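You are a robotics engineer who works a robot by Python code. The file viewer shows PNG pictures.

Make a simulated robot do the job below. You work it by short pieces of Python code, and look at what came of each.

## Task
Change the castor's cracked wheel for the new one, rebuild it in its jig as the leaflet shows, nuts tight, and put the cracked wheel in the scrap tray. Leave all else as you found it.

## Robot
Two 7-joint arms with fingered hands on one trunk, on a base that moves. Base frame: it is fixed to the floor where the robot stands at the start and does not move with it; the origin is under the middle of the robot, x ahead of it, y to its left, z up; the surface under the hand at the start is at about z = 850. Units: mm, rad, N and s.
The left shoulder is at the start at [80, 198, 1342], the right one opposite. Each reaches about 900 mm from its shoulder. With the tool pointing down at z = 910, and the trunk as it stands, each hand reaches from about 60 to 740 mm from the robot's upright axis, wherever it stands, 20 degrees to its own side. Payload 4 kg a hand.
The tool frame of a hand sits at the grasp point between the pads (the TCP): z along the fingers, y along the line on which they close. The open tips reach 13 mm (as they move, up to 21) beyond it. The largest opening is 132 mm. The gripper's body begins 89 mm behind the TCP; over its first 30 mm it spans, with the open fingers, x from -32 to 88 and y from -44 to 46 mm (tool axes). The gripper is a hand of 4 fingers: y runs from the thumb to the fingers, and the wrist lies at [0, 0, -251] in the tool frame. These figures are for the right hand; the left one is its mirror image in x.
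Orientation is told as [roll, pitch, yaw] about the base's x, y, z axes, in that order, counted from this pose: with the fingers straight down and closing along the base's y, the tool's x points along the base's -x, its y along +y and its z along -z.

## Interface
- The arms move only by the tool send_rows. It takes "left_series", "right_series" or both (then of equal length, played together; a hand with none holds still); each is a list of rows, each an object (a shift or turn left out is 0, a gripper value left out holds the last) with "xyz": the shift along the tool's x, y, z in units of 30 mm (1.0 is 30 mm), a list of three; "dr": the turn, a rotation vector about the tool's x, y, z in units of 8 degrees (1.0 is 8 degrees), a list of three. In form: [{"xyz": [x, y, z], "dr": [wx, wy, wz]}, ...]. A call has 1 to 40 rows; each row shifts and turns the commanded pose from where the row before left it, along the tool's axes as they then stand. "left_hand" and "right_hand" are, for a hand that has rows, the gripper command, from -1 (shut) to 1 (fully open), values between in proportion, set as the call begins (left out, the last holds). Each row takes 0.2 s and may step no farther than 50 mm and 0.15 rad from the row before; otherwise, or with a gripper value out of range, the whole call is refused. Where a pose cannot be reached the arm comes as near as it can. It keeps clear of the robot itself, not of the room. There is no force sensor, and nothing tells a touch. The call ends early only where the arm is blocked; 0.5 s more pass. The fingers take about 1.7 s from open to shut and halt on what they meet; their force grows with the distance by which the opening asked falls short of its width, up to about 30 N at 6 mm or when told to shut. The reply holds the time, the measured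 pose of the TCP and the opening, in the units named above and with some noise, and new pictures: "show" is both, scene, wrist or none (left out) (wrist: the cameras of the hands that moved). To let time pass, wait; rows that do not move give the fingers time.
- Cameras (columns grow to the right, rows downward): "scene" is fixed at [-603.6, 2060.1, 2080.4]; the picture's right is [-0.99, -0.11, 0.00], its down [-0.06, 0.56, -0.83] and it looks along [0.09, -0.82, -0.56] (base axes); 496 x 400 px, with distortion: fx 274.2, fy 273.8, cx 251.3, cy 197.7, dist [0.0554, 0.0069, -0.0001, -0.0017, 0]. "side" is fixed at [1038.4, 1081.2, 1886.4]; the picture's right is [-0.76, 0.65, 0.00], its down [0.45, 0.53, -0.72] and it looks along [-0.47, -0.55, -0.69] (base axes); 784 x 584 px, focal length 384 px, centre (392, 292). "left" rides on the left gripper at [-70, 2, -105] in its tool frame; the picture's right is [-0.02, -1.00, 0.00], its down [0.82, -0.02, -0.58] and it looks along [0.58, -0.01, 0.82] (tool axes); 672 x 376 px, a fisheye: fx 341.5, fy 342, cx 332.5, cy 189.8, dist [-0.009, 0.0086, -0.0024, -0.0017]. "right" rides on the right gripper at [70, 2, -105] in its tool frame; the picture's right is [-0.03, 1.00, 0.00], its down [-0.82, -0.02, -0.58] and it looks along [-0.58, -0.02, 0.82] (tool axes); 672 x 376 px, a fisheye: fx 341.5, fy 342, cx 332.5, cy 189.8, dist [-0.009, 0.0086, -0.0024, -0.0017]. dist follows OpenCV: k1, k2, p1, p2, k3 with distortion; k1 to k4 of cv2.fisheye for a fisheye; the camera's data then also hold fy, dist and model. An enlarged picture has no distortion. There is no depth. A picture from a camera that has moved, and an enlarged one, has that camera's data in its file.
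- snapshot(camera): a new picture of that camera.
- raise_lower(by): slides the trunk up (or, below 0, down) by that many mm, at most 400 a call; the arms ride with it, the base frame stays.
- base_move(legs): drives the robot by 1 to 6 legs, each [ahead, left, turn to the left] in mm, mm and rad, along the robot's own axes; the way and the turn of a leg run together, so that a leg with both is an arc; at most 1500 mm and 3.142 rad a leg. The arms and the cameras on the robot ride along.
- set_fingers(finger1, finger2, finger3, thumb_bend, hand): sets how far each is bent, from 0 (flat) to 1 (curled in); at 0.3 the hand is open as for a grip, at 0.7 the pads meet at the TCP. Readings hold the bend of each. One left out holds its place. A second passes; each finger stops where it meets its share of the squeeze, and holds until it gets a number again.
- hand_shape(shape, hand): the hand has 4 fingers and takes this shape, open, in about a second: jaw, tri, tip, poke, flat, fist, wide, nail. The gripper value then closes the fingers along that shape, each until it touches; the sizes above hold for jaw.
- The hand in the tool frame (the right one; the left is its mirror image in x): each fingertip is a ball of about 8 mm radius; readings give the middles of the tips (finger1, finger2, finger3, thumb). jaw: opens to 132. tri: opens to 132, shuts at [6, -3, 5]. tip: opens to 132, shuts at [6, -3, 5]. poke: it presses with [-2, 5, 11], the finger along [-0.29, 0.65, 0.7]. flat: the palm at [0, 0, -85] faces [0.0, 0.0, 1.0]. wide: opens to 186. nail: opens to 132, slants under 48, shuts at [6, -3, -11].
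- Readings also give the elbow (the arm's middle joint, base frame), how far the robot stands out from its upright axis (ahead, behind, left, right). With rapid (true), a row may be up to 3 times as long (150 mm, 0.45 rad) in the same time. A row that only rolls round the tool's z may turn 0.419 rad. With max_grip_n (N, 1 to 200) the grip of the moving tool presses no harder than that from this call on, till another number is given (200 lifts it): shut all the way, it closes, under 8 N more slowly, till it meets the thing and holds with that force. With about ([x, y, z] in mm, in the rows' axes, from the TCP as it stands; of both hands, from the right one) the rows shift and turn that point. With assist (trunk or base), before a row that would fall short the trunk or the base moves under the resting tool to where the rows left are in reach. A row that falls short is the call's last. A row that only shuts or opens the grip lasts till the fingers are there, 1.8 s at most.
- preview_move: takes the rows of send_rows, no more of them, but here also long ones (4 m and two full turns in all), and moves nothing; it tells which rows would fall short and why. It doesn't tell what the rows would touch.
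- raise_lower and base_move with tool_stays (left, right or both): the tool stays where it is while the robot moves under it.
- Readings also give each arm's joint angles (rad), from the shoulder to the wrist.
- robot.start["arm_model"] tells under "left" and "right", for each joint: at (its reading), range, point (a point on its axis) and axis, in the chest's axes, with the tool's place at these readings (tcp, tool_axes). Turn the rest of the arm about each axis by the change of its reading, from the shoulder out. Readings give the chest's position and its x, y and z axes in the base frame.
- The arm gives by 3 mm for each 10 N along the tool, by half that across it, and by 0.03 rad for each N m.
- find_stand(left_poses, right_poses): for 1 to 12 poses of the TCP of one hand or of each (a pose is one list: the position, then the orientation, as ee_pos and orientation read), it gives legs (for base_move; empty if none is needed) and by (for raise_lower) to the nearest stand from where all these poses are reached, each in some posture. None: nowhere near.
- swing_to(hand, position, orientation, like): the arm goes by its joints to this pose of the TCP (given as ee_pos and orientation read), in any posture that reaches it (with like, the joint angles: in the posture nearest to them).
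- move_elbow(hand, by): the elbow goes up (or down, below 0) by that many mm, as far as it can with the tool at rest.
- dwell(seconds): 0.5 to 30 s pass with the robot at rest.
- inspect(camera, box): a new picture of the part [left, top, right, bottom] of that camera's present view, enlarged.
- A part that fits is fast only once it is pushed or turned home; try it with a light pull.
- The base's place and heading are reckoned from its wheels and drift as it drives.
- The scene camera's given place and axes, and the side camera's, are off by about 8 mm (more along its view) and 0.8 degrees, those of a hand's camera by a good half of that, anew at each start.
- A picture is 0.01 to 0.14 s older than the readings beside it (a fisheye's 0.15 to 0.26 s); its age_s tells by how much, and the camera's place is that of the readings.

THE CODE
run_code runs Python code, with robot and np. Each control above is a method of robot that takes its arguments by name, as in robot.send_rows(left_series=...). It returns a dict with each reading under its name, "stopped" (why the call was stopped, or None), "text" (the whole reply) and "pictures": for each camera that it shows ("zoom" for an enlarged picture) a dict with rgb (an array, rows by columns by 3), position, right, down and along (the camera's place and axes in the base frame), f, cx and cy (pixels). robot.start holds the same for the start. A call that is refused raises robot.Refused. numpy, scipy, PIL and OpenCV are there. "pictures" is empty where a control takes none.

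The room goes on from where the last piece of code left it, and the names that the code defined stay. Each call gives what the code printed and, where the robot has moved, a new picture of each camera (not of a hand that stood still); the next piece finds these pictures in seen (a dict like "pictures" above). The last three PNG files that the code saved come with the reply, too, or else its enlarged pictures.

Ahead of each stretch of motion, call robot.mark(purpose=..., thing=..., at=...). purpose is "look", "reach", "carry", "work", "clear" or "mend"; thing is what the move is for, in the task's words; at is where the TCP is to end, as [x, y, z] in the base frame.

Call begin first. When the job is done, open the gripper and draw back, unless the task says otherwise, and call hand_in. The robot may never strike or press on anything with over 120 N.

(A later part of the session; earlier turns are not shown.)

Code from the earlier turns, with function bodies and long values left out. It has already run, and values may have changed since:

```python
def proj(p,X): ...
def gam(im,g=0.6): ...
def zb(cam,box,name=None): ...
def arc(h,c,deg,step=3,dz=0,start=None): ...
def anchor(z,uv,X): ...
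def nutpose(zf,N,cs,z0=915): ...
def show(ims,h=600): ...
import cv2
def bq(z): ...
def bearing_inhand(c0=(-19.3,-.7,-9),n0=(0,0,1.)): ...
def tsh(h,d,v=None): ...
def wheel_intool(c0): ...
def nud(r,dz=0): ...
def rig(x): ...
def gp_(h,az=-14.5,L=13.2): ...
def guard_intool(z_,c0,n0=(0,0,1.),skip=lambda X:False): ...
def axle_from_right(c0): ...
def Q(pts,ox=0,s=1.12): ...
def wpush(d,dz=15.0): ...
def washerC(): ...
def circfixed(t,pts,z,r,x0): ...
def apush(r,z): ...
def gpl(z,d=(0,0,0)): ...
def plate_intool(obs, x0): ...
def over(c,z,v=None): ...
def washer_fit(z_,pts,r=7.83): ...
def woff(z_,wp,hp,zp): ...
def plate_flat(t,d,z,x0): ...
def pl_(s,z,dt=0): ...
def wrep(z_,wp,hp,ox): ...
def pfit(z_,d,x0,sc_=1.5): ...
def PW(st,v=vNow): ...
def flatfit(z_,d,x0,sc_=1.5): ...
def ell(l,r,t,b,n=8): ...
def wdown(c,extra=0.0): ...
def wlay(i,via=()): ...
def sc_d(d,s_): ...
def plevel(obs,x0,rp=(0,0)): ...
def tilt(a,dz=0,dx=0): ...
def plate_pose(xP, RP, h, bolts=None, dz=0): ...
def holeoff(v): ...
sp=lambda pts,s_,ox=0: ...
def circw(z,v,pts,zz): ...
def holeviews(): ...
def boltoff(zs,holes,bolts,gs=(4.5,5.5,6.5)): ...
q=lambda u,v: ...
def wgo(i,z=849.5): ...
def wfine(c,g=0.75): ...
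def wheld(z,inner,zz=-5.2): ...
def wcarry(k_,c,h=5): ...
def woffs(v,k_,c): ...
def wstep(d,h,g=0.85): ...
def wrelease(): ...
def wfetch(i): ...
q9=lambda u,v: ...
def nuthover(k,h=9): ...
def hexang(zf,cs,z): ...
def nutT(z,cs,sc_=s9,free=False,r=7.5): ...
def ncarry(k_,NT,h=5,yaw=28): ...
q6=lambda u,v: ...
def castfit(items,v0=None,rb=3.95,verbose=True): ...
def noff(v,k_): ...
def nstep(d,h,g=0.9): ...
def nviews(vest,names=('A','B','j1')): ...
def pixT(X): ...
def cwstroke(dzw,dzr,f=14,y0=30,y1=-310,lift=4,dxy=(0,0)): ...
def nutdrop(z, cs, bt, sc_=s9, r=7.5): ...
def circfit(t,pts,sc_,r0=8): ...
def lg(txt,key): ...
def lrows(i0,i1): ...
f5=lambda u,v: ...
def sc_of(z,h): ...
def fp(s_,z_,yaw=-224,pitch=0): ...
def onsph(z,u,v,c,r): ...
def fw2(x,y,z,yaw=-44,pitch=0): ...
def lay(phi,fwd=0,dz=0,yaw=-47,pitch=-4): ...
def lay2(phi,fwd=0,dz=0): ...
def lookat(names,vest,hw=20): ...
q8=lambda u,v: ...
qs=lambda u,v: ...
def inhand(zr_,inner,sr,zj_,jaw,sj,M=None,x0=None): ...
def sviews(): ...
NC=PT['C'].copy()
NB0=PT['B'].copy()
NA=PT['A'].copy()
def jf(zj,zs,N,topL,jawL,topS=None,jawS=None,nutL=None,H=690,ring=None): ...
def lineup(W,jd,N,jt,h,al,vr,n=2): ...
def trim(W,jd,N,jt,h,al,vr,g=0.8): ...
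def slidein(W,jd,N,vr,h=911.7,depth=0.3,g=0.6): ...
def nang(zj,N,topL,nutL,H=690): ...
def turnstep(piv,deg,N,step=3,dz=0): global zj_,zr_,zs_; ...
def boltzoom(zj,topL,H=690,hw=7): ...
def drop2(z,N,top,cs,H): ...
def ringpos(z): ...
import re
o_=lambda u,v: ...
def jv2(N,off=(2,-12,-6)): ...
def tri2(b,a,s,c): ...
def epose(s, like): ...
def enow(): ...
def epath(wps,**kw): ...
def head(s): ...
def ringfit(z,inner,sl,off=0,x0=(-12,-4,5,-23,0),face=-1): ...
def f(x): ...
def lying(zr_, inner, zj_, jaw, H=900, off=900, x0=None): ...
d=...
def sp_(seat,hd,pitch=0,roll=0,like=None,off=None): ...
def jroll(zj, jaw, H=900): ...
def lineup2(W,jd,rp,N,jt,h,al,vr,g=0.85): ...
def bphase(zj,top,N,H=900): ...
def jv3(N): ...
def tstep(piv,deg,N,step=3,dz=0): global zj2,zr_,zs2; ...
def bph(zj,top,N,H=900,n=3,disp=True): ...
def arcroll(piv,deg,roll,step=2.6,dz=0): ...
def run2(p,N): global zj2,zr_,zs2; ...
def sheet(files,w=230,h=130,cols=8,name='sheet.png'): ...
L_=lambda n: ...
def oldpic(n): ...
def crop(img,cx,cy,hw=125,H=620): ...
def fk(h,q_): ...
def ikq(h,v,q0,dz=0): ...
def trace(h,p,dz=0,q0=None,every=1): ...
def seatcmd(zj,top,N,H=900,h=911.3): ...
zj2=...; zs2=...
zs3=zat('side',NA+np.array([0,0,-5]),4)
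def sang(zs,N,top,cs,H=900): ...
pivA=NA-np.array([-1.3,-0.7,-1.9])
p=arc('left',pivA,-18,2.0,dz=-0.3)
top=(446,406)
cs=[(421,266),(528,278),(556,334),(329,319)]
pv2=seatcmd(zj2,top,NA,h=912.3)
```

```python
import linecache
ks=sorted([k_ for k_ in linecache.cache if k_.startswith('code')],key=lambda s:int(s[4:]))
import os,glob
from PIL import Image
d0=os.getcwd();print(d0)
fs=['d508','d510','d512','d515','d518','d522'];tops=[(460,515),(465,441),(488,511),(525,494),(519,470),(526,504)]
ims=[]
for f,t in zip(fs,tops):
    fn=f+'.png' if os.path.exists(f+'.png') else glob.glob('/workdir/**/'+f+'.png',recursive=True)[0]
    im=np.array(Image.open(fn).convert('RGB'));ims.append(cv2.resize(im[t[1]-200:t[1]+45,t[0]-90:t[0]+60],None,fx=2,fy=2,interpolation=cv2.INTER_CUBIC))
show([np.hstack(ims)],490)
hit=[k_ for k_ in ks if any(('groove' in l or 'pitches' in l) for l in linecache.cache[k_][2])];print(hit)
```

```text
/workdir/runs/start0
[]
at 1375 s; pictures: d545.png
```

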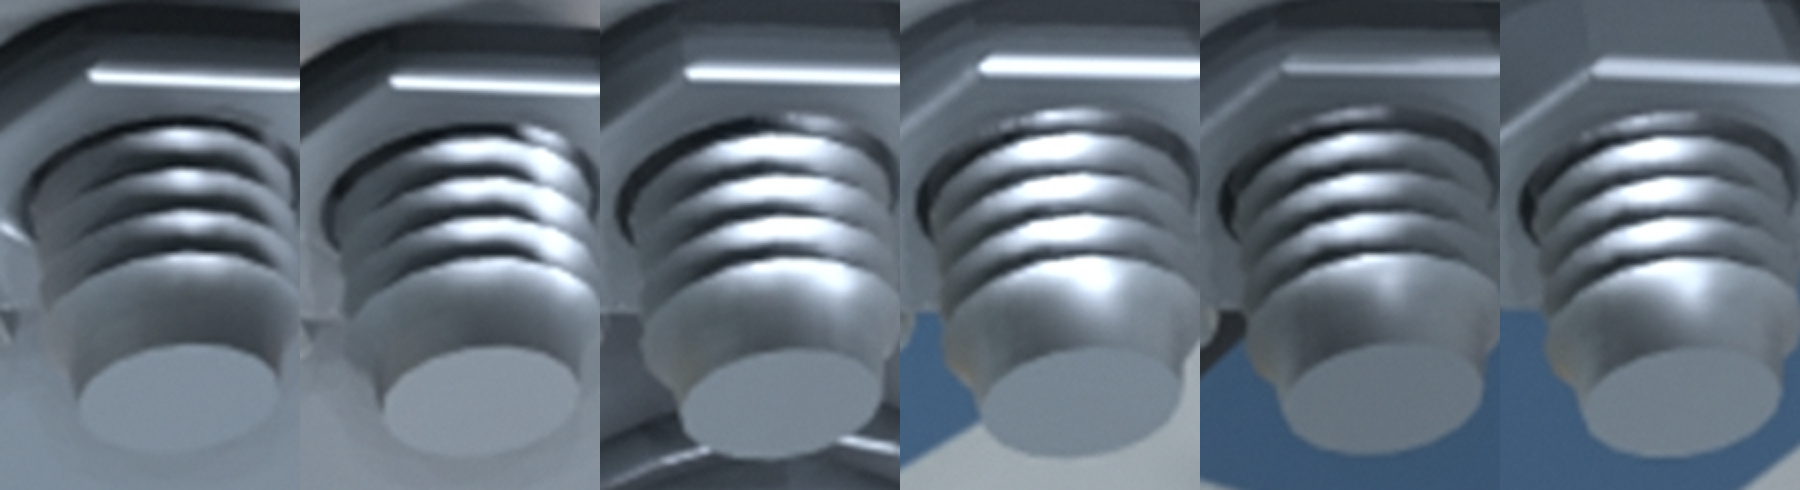

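```python
def crops(fs,tops,k_=2.4):
    ims=[]
    for f,t in zip(fs,tops):
        im=np.array(Image.open(f+'.png').convert('RGB')) if isinstance(f,str) else f
        ims.append(cv2.resize(im[t[1]-160:t[1]+40,t[0]-70:t[0]+55],None,fx=k_,fy=k_,interpolation=cv2.INTER_CUBIC))
    return np.hstack(ims)
im=crops(['d529','d532','d534','d537','d540','d544'],[(551,499),(458,332),(473,373),(489,382),(480,389),(446,406)]);show([im],im.shape[0])
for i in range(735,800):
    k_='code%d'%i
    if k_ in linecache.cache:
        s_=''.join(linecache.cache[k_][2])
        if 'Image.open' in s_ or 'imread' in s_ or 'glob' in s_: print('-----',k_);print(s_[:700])
```

```text
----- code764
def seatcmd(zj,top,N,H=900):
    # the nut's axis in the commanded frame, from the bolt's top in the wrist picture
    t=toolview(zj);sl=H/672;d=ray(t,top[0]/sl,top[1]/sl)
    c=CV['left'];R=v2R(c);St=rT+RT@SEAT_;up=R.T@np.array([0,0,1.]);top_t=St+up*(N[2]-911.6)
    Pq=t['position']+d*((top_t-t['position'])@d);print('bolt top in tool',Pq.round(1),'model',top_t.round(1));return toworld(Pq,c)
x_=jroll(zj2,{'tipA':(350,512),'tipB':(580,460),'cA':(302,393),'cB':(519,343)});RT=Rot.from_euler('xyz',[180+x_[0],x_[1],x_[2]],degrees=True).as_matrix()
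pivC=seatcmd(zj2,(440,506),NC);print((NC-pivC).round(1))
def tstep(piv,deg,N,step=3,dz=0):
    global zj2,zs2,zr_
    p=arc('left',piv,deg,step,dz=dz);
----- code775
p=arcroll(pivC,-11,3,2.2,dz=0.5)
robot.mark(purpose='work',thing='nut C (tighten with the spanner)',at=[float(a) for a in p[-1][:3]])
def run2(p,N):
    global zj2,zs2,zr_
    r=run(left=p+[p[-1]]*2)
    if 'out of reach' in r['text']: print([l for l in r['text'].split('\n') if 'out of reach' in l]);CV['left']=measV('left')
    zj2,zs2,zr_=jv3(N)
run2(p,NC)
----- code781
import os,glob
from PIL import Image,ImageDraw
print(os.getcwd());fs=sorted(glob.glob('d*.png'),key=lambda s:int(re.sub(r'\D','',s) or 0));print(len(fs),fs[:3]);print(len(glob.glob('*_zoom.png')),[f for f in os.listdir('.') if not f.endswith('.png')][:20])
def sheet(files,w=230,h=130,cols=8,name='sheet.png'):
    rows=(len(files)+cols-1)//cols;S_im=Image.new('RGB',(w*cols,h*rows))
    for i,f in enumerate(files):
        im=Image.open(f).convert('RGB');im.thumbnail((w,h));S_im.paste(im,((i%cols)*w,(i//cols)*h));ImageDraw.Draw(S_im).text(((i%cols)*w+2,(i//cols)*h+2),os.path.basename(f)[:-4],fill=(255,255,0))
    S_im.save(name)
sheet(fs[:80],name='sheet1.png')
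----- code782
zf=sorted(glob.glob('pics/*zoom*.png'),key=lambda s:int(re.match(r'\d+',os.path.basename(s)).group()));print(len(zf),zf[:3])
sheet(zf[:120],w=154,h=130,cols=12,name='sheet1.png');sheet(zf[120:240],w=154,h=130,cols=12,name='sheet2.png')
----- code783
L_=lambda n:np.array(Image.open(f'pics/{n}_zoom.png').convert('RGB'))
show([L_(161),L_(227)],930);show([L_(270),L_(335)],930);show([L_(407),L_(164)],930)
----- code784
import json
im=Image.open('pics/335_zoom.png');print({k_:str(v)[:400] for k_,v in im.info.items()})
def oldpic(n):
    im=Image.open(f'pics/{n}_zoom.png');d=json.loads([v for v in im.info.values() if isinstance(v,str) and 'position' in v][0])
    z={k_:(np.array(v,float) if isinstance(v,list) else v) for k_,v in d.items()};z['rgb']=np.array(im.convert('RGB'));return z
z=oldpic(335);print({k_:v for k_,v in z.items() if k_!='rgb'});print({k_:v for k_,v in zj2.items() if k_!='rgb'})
at 1375 s; pictures: d546.png
```

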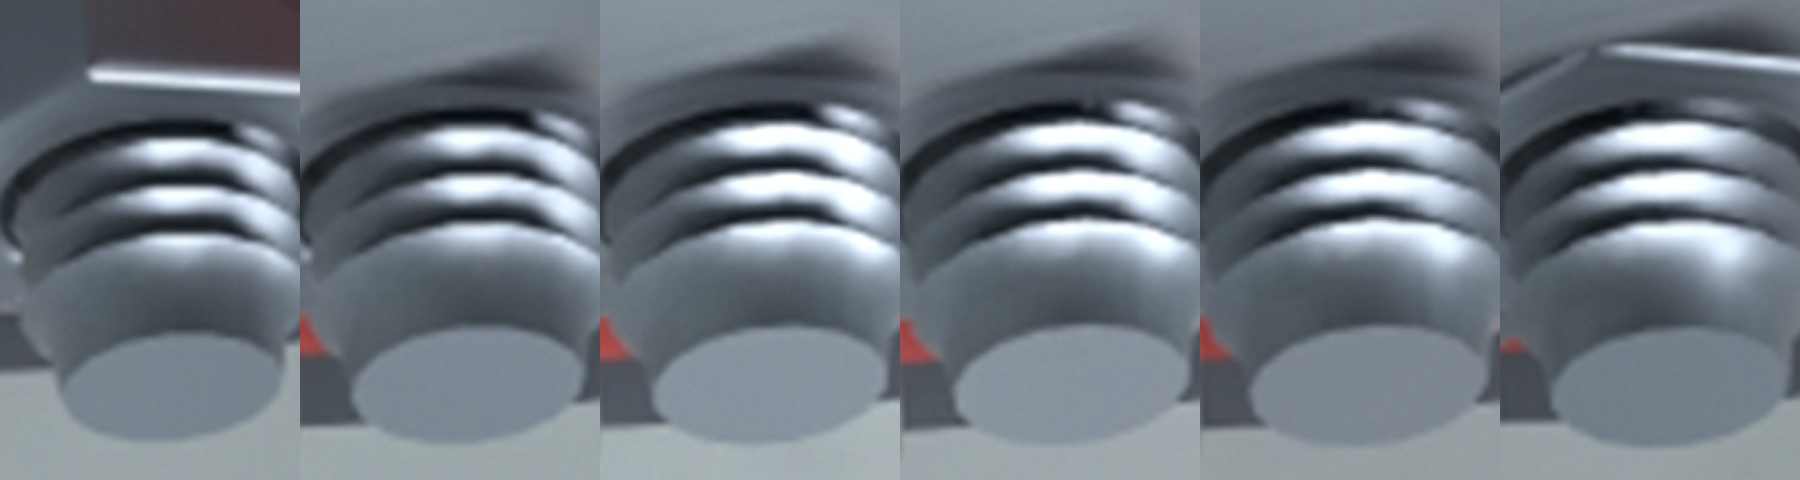

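```python
zf_=sorted(glob.glob('pics/*zoom*.png'),key=lambda s:int(re.match(r'\d+',os.path.basename(s)).group()));print(len(zf_))
sheet(zf_[40:160],w=154,h=130,cols=12,name='sheet1.png');sheet(zf_[160:280],w=154,h=130,cols=12,name='sheet2.png');sheet(zf_[280:400],w=154,h=130,cols=12,name='sheet3.png')
```

```text
1459
at 1375 s; pictures: sheet1.png, sheet2.png, sheet3.png
```

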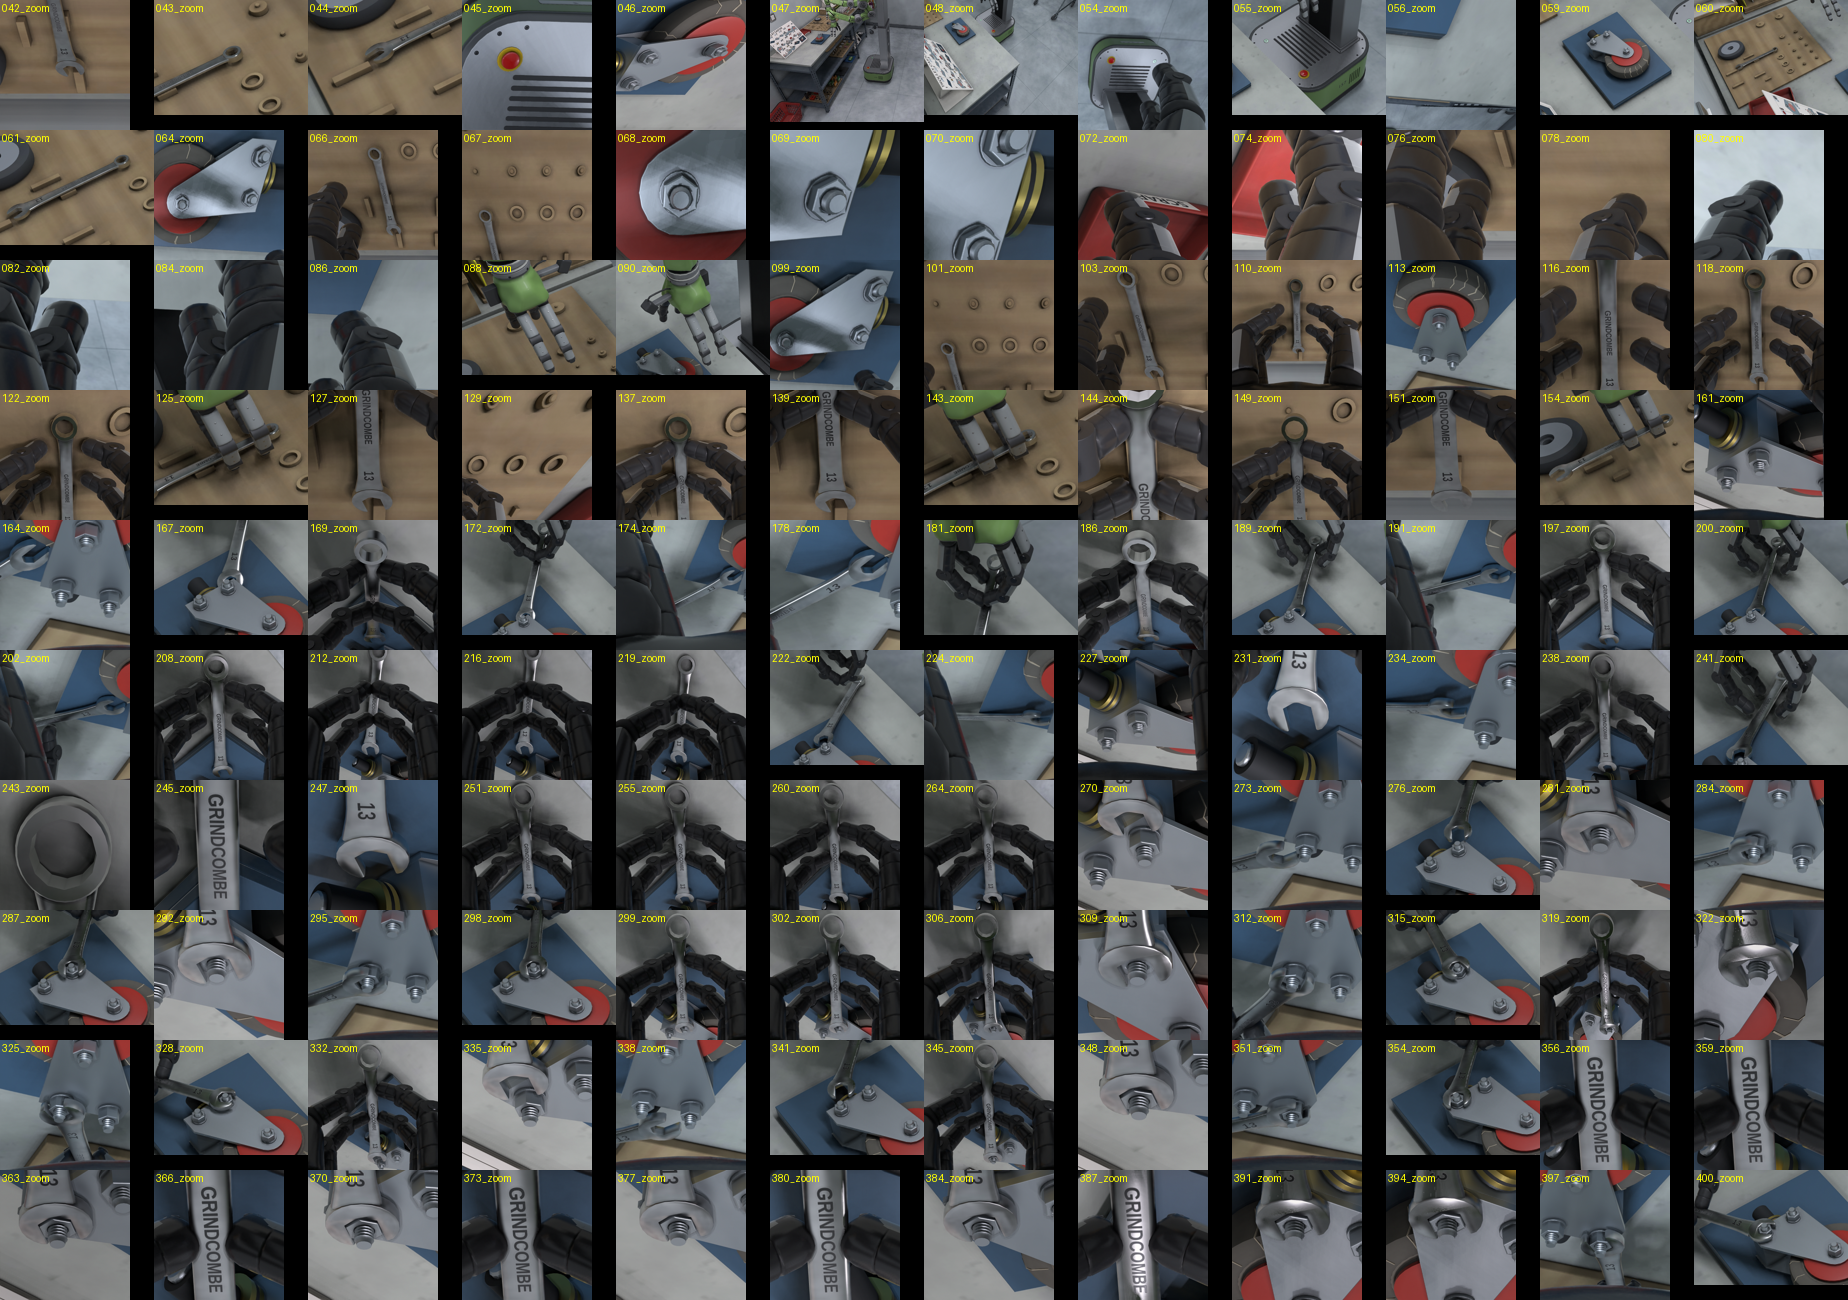

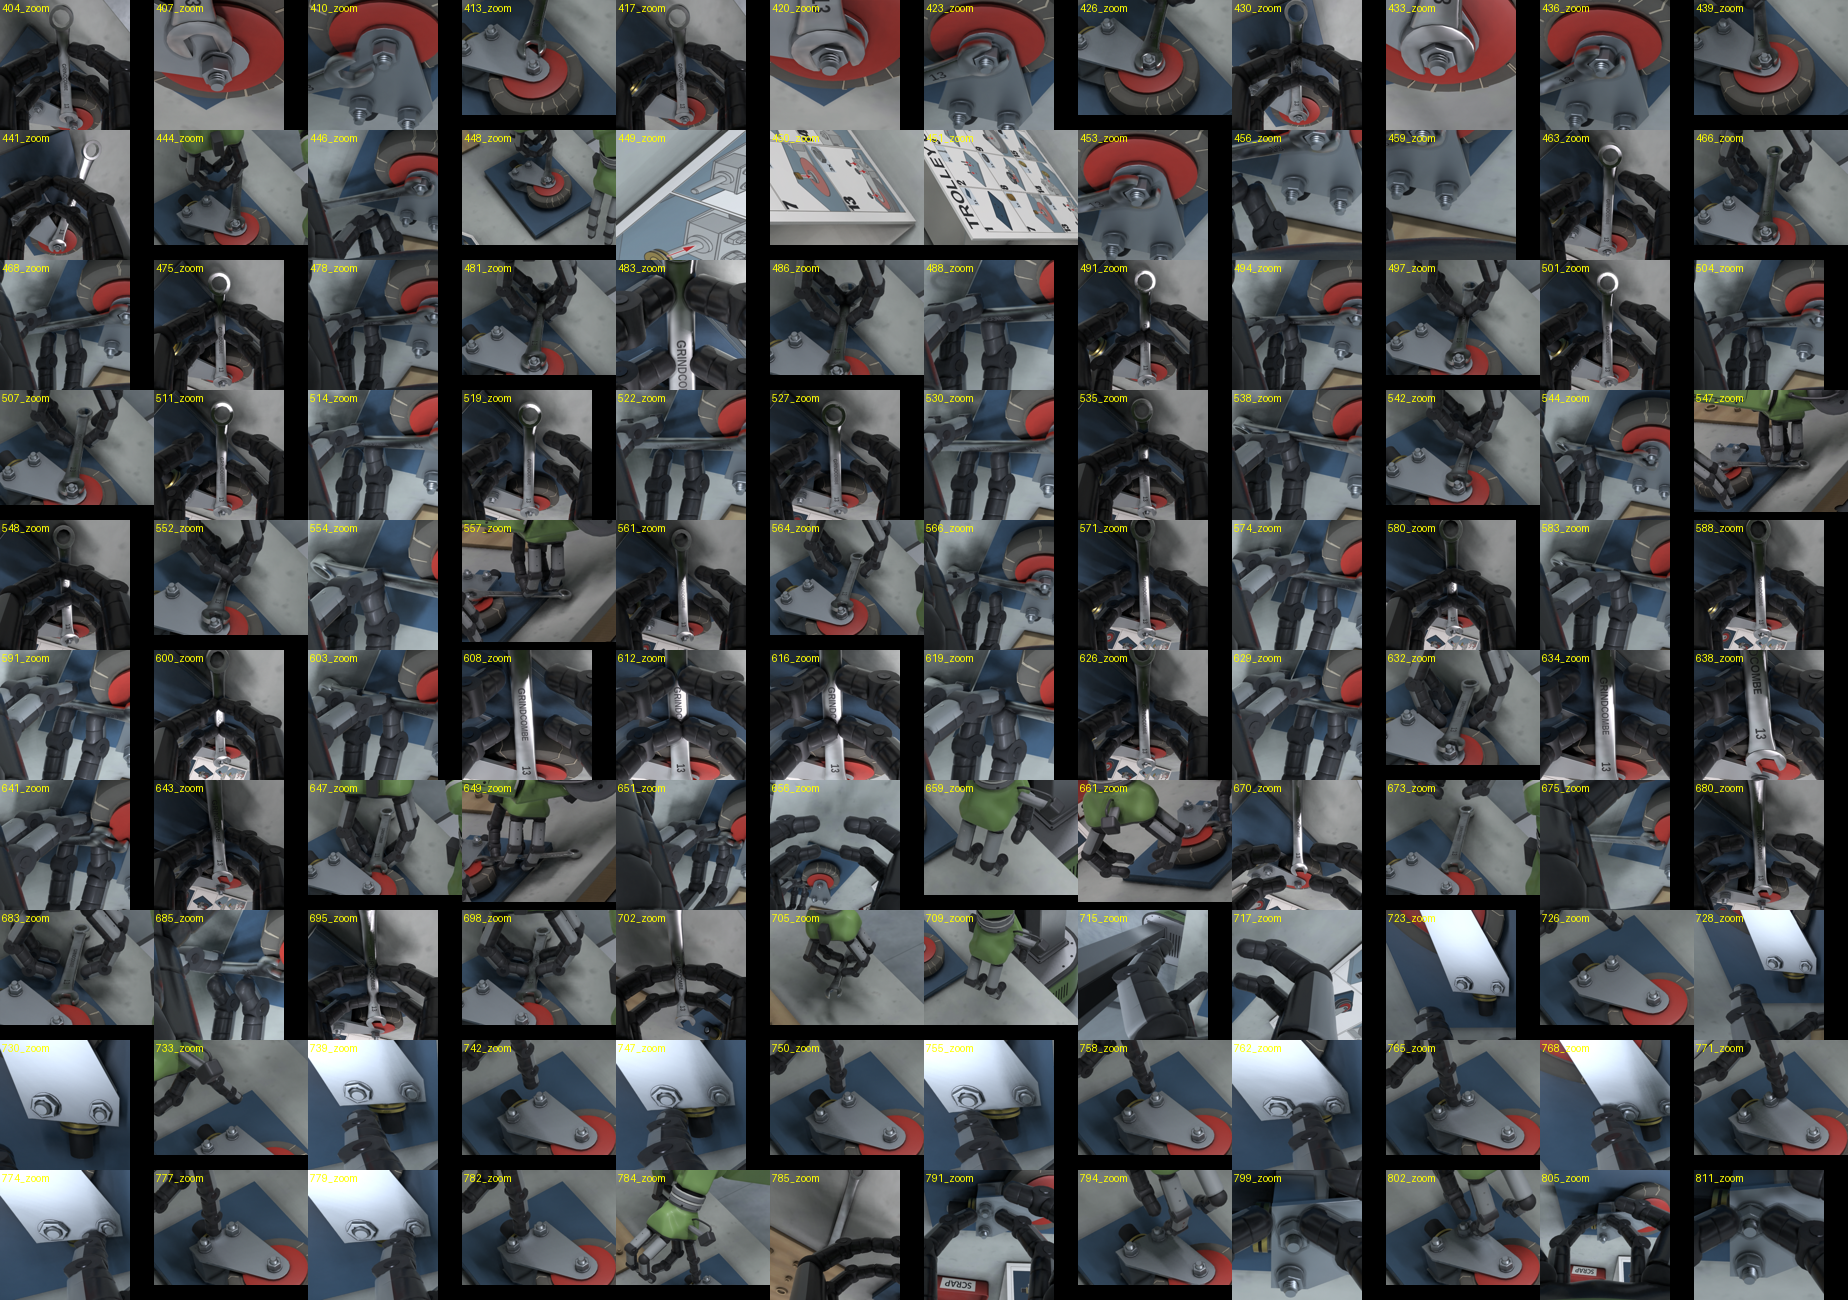

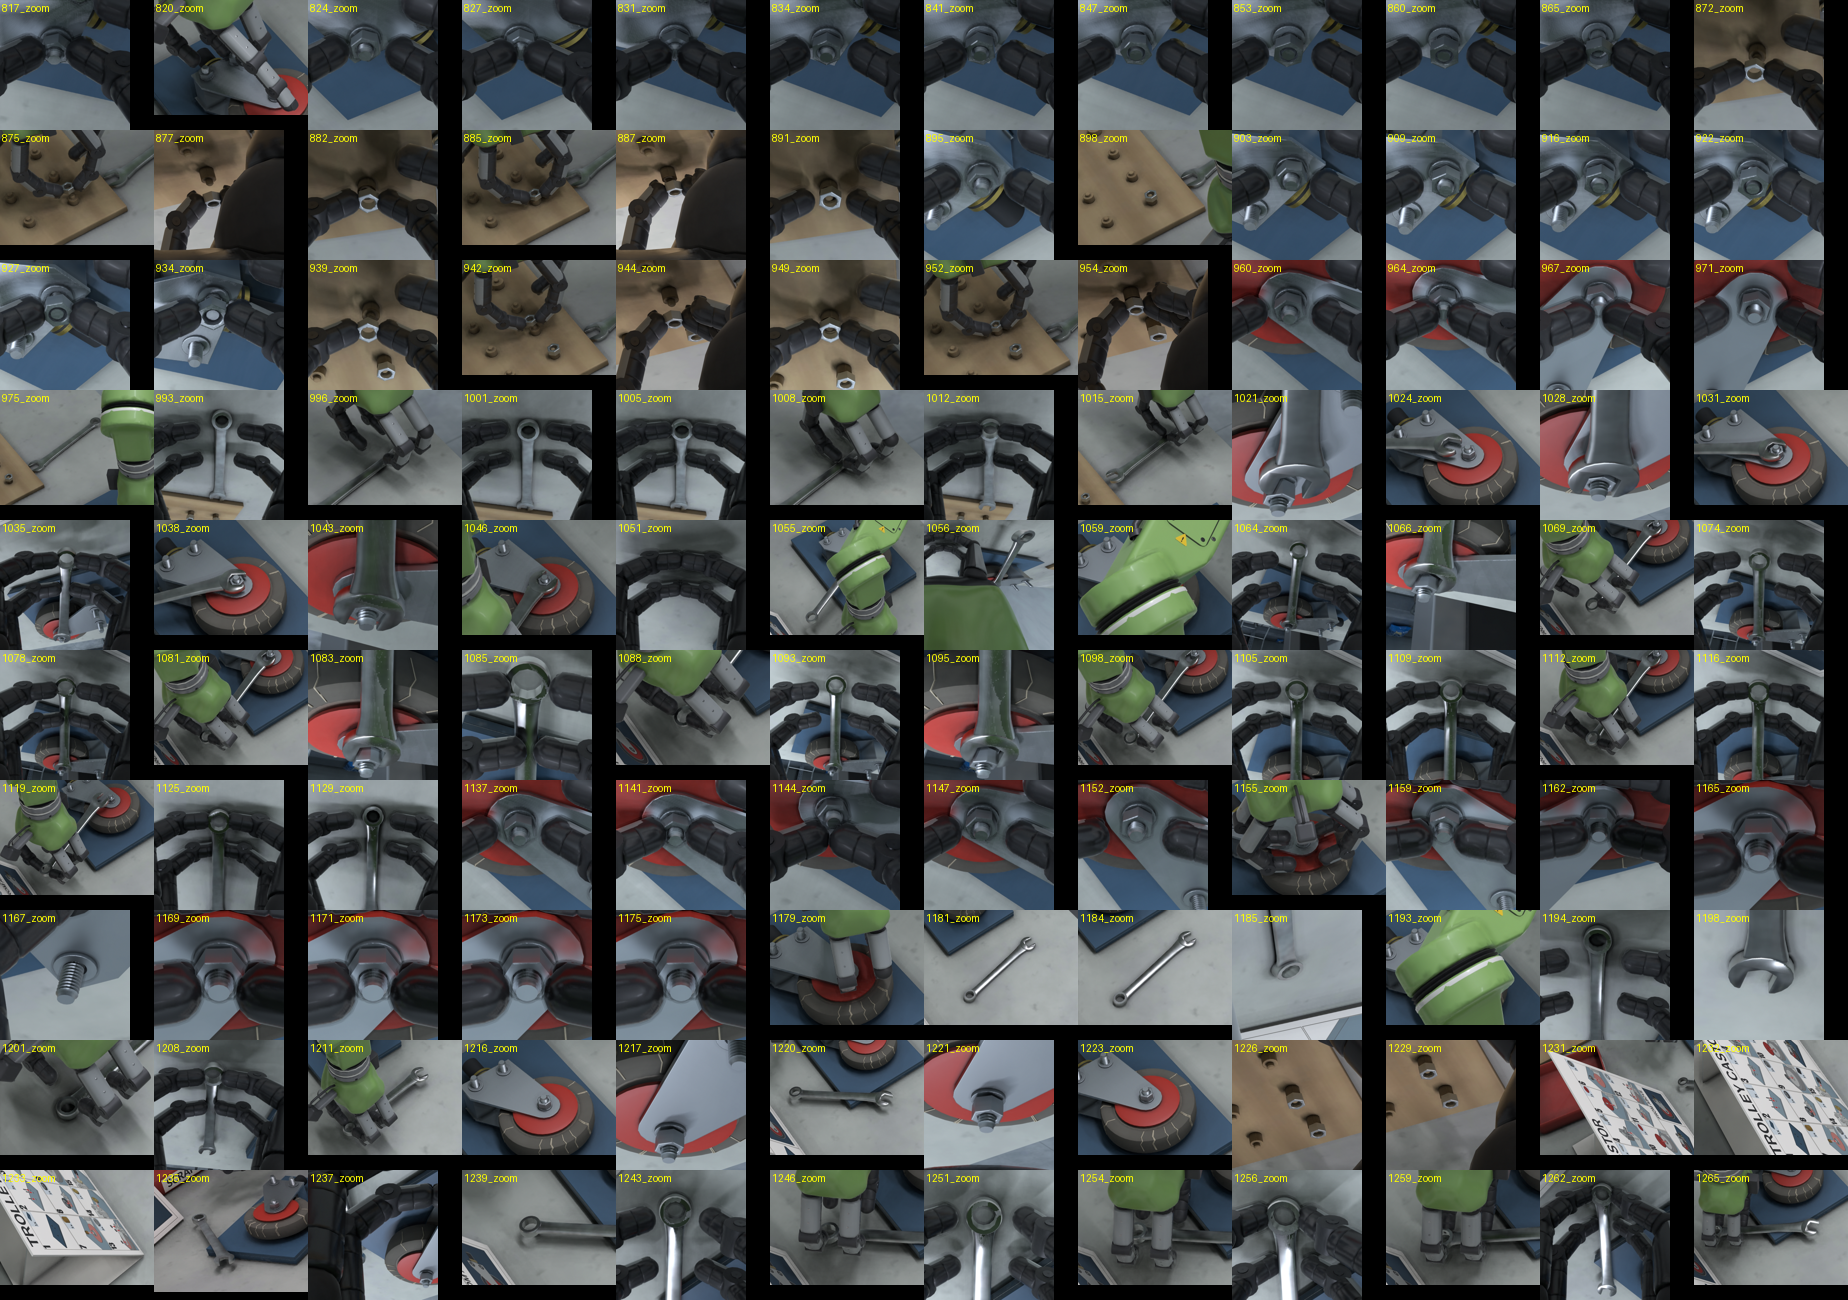

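```python
for n,N in ((407,NA),(420,NA),(433,NA),(270,NB0),(281,NB0),(335,NC),(348,NC),(1021,NA),(1217,NA),(1221,NA)):
    z=oldpic(n);d=N-z['position'];u=proj(z,N)
    print(n,'range',np.linalg.norm(d).round(),'elev',np.degrees(np.arcsin(-d[2]/np.linalg.norm(d))).round(1),'f',round(z['f']),'top~',np.round(u))
d=NA-zj2['position'];print('now',np.linalg.norm(d).round(),np.degrees(np.arcsin(-d[2]/np.linalg.norm(d))).round(1),zj2['f'])
show([L_(407),L_(420)],930);show([L_(270),L_(335)],930)
```

```text
Traceback (most recent call last):
  File "code845", line 2, in <module>
    z=oldpic(n);d=N-z['position'];u=proj(z,N)
  File "code784", line 4, in oldpic
    im=Image.open(f'pics/{n}_zoom.png');d=json.loads([v for v in im.info.values() if isinstance(v,str) and 'position' in v][0])
                                                     ~~~~~~~~~~~~~~~~~~~~~~~~~~~~~~~~~~~~~~~~~~~~~~~~~~~~~~~~~~~~~~~~~~~~~~^^^
IndexError: list index out of range
at 1375 s; pictures: none, as the robot has not moved
```

```python
print(Image.open('pics/407_zoom.png').info.keys())
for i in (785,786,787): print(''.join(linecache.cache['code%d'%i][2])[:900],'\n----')
show([L_(407),L_(420)],930);show([L_(270),L_(335)],930)
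```

```text
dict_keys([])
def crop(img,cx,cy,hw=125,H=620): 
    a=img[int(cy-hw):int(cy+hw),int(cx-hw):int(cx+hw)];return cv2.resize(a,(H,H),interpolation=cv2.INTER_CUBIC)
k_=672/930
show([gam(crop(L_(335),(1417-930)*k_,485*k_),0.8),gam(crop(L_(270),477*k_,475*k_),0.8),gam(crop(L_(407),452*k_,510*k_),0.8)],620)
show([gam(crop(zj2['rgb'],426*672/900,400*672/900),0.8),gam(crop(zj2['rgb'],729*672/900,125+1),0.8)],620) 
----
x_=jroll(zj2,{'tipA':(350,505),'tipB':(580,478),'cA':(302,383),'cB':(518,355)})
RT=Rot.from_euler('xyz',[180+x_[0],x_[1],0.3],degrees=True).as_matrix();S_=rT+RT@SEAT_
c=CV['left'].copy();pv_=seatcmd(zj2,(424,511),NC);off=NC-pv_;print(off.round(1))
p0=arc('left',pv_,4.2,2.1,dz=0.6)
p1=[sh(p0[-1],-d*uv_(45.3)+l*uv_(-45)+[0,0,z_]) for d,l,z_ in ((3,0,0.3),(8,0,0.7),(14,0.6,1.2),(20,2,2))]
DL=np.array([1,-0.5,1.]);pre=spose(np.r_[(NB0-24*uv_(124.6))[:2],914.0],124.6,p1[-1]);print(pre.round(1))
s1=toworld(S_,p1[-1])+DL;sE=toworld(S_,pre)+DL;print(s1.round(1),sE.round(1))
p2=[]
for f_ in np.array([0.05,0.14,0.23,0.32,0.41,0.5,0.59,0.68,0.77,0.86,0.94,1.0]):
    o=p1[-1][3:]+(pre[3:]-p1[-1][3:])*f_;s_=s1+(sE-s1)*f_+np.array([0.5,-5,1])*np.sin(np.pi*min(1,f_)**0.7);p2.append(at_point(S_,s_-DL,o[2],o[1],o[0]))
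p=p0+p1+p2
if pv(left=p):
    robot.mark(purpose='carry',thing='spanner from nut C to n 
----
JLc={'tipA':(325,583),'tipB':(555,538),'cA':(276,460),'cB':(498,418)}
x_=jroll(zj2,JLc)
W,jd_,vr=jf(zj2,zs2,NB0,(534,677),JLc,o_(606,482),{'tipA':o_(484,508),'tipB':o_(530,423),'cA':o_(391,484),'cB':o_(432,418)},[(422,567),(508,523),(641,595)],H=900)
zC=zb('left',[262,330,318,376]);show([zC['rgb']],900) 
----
at 1375 s; pictures: d547.png, d548.png
```

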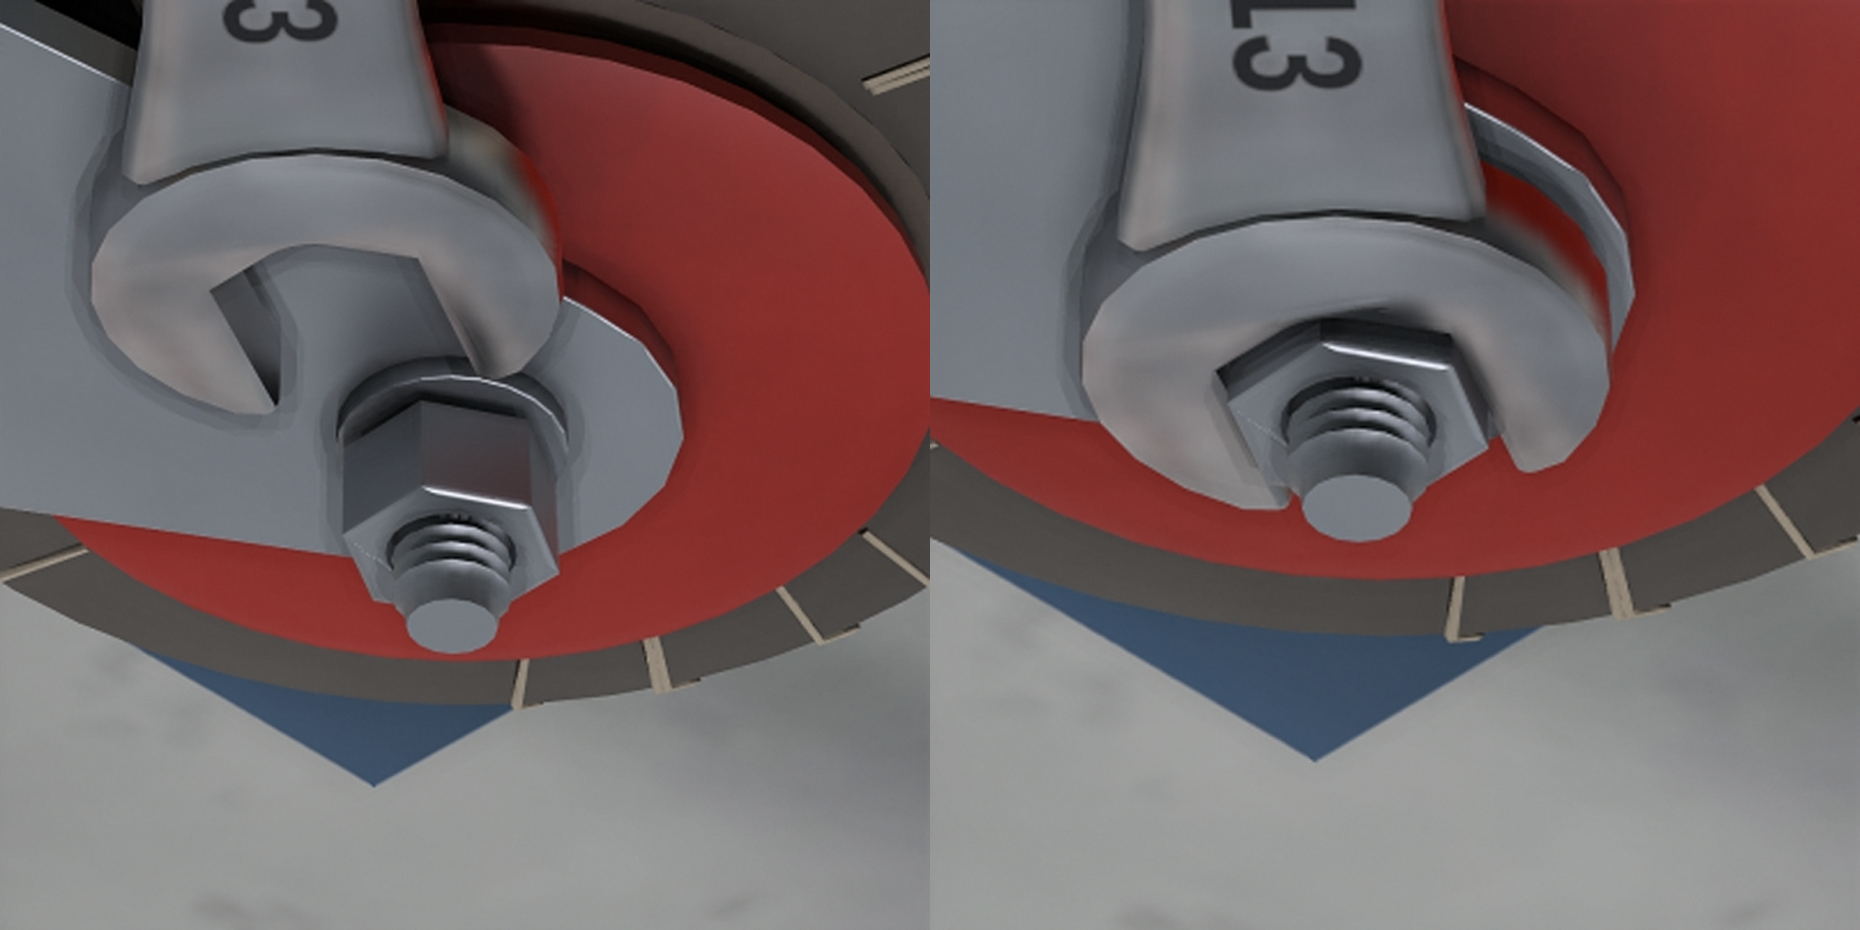

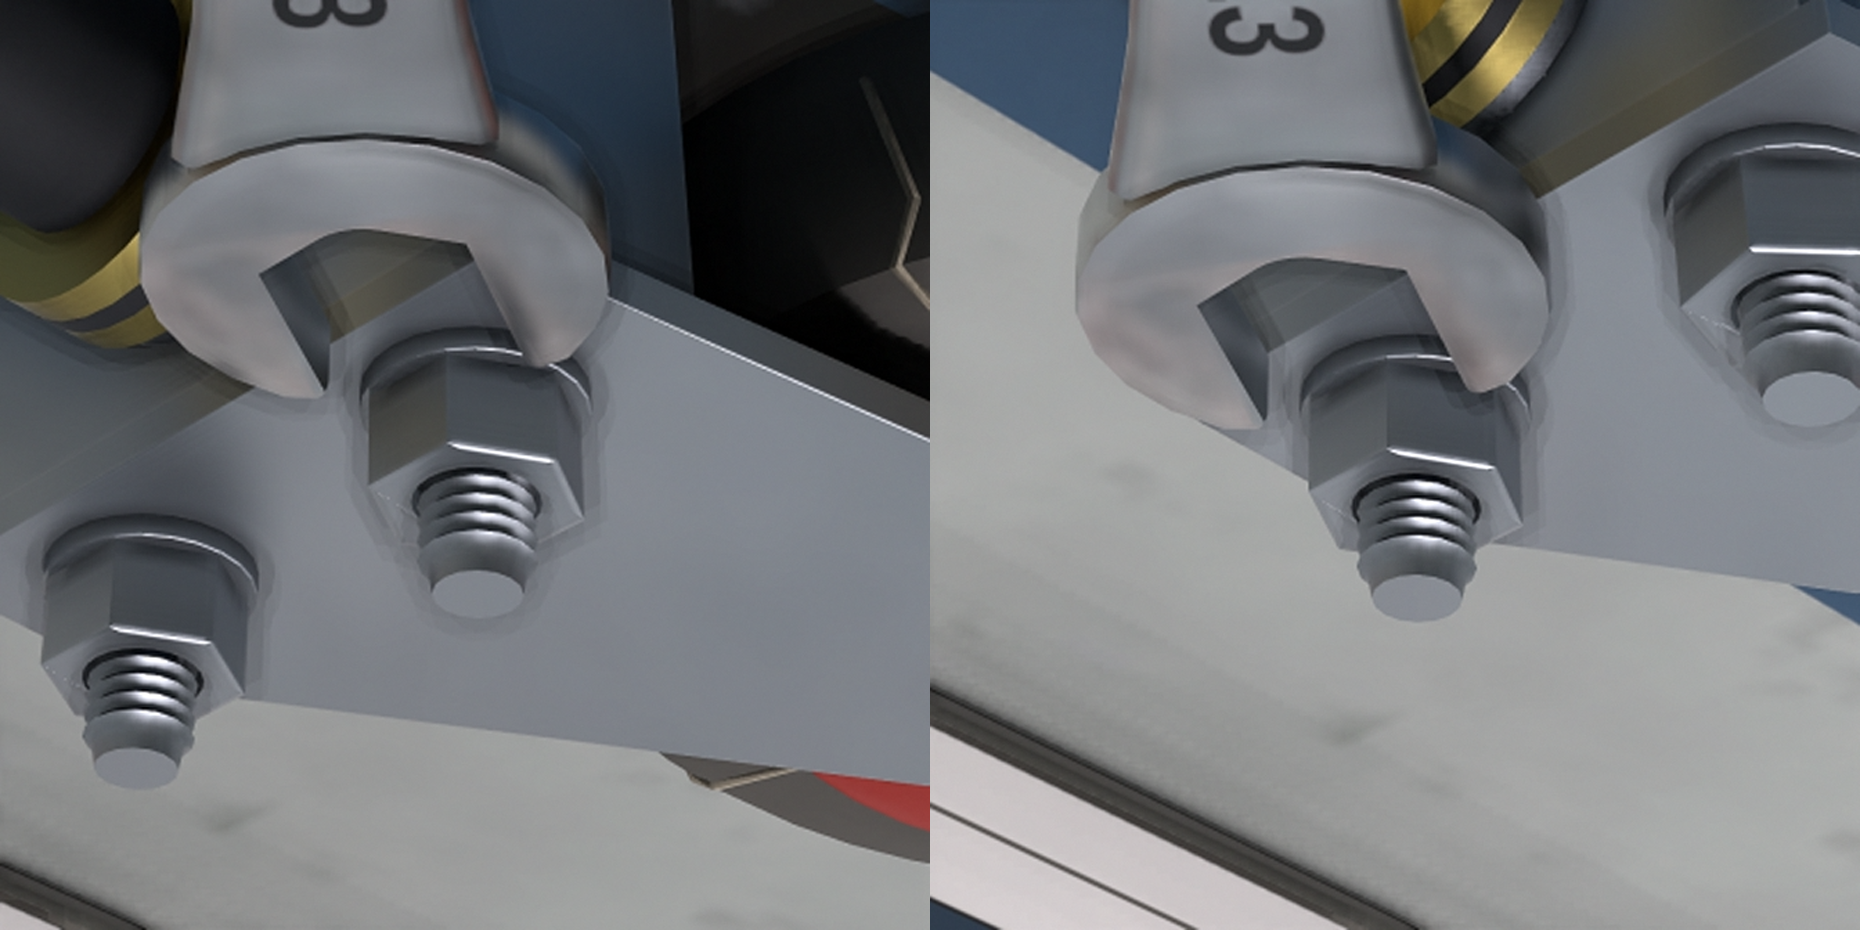

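```python
def cr(img,cx,cy,w,H=600):
    a=cv2.getRectSubPix(img,(int(w),int(w)),(float(cx),float(cy)));return gam(cv2.resize(a,(H,H),interpolation=cv2.INTER_CUBIC),0.75)
k_=672/930
znow=zb('left',[300,336,356,376])
I=lambda f:np.array(Image.open(f+'.png').convert('RGB'))
show([cr(L_(407),452*k_,570*k_,130),cr(L_(420),(1357-930)*k_,445*k_,157),cr(znow['rgb'],444*672/900,350*672/900,148)],600)
show([cr(L_(270),477*k_,530*k_,130),cr(I('d508'),455,440,198),cr(I('d512'),482,440,200)],600)
```

```text
at 1375 s; pictures: d549.png, d550.png
```

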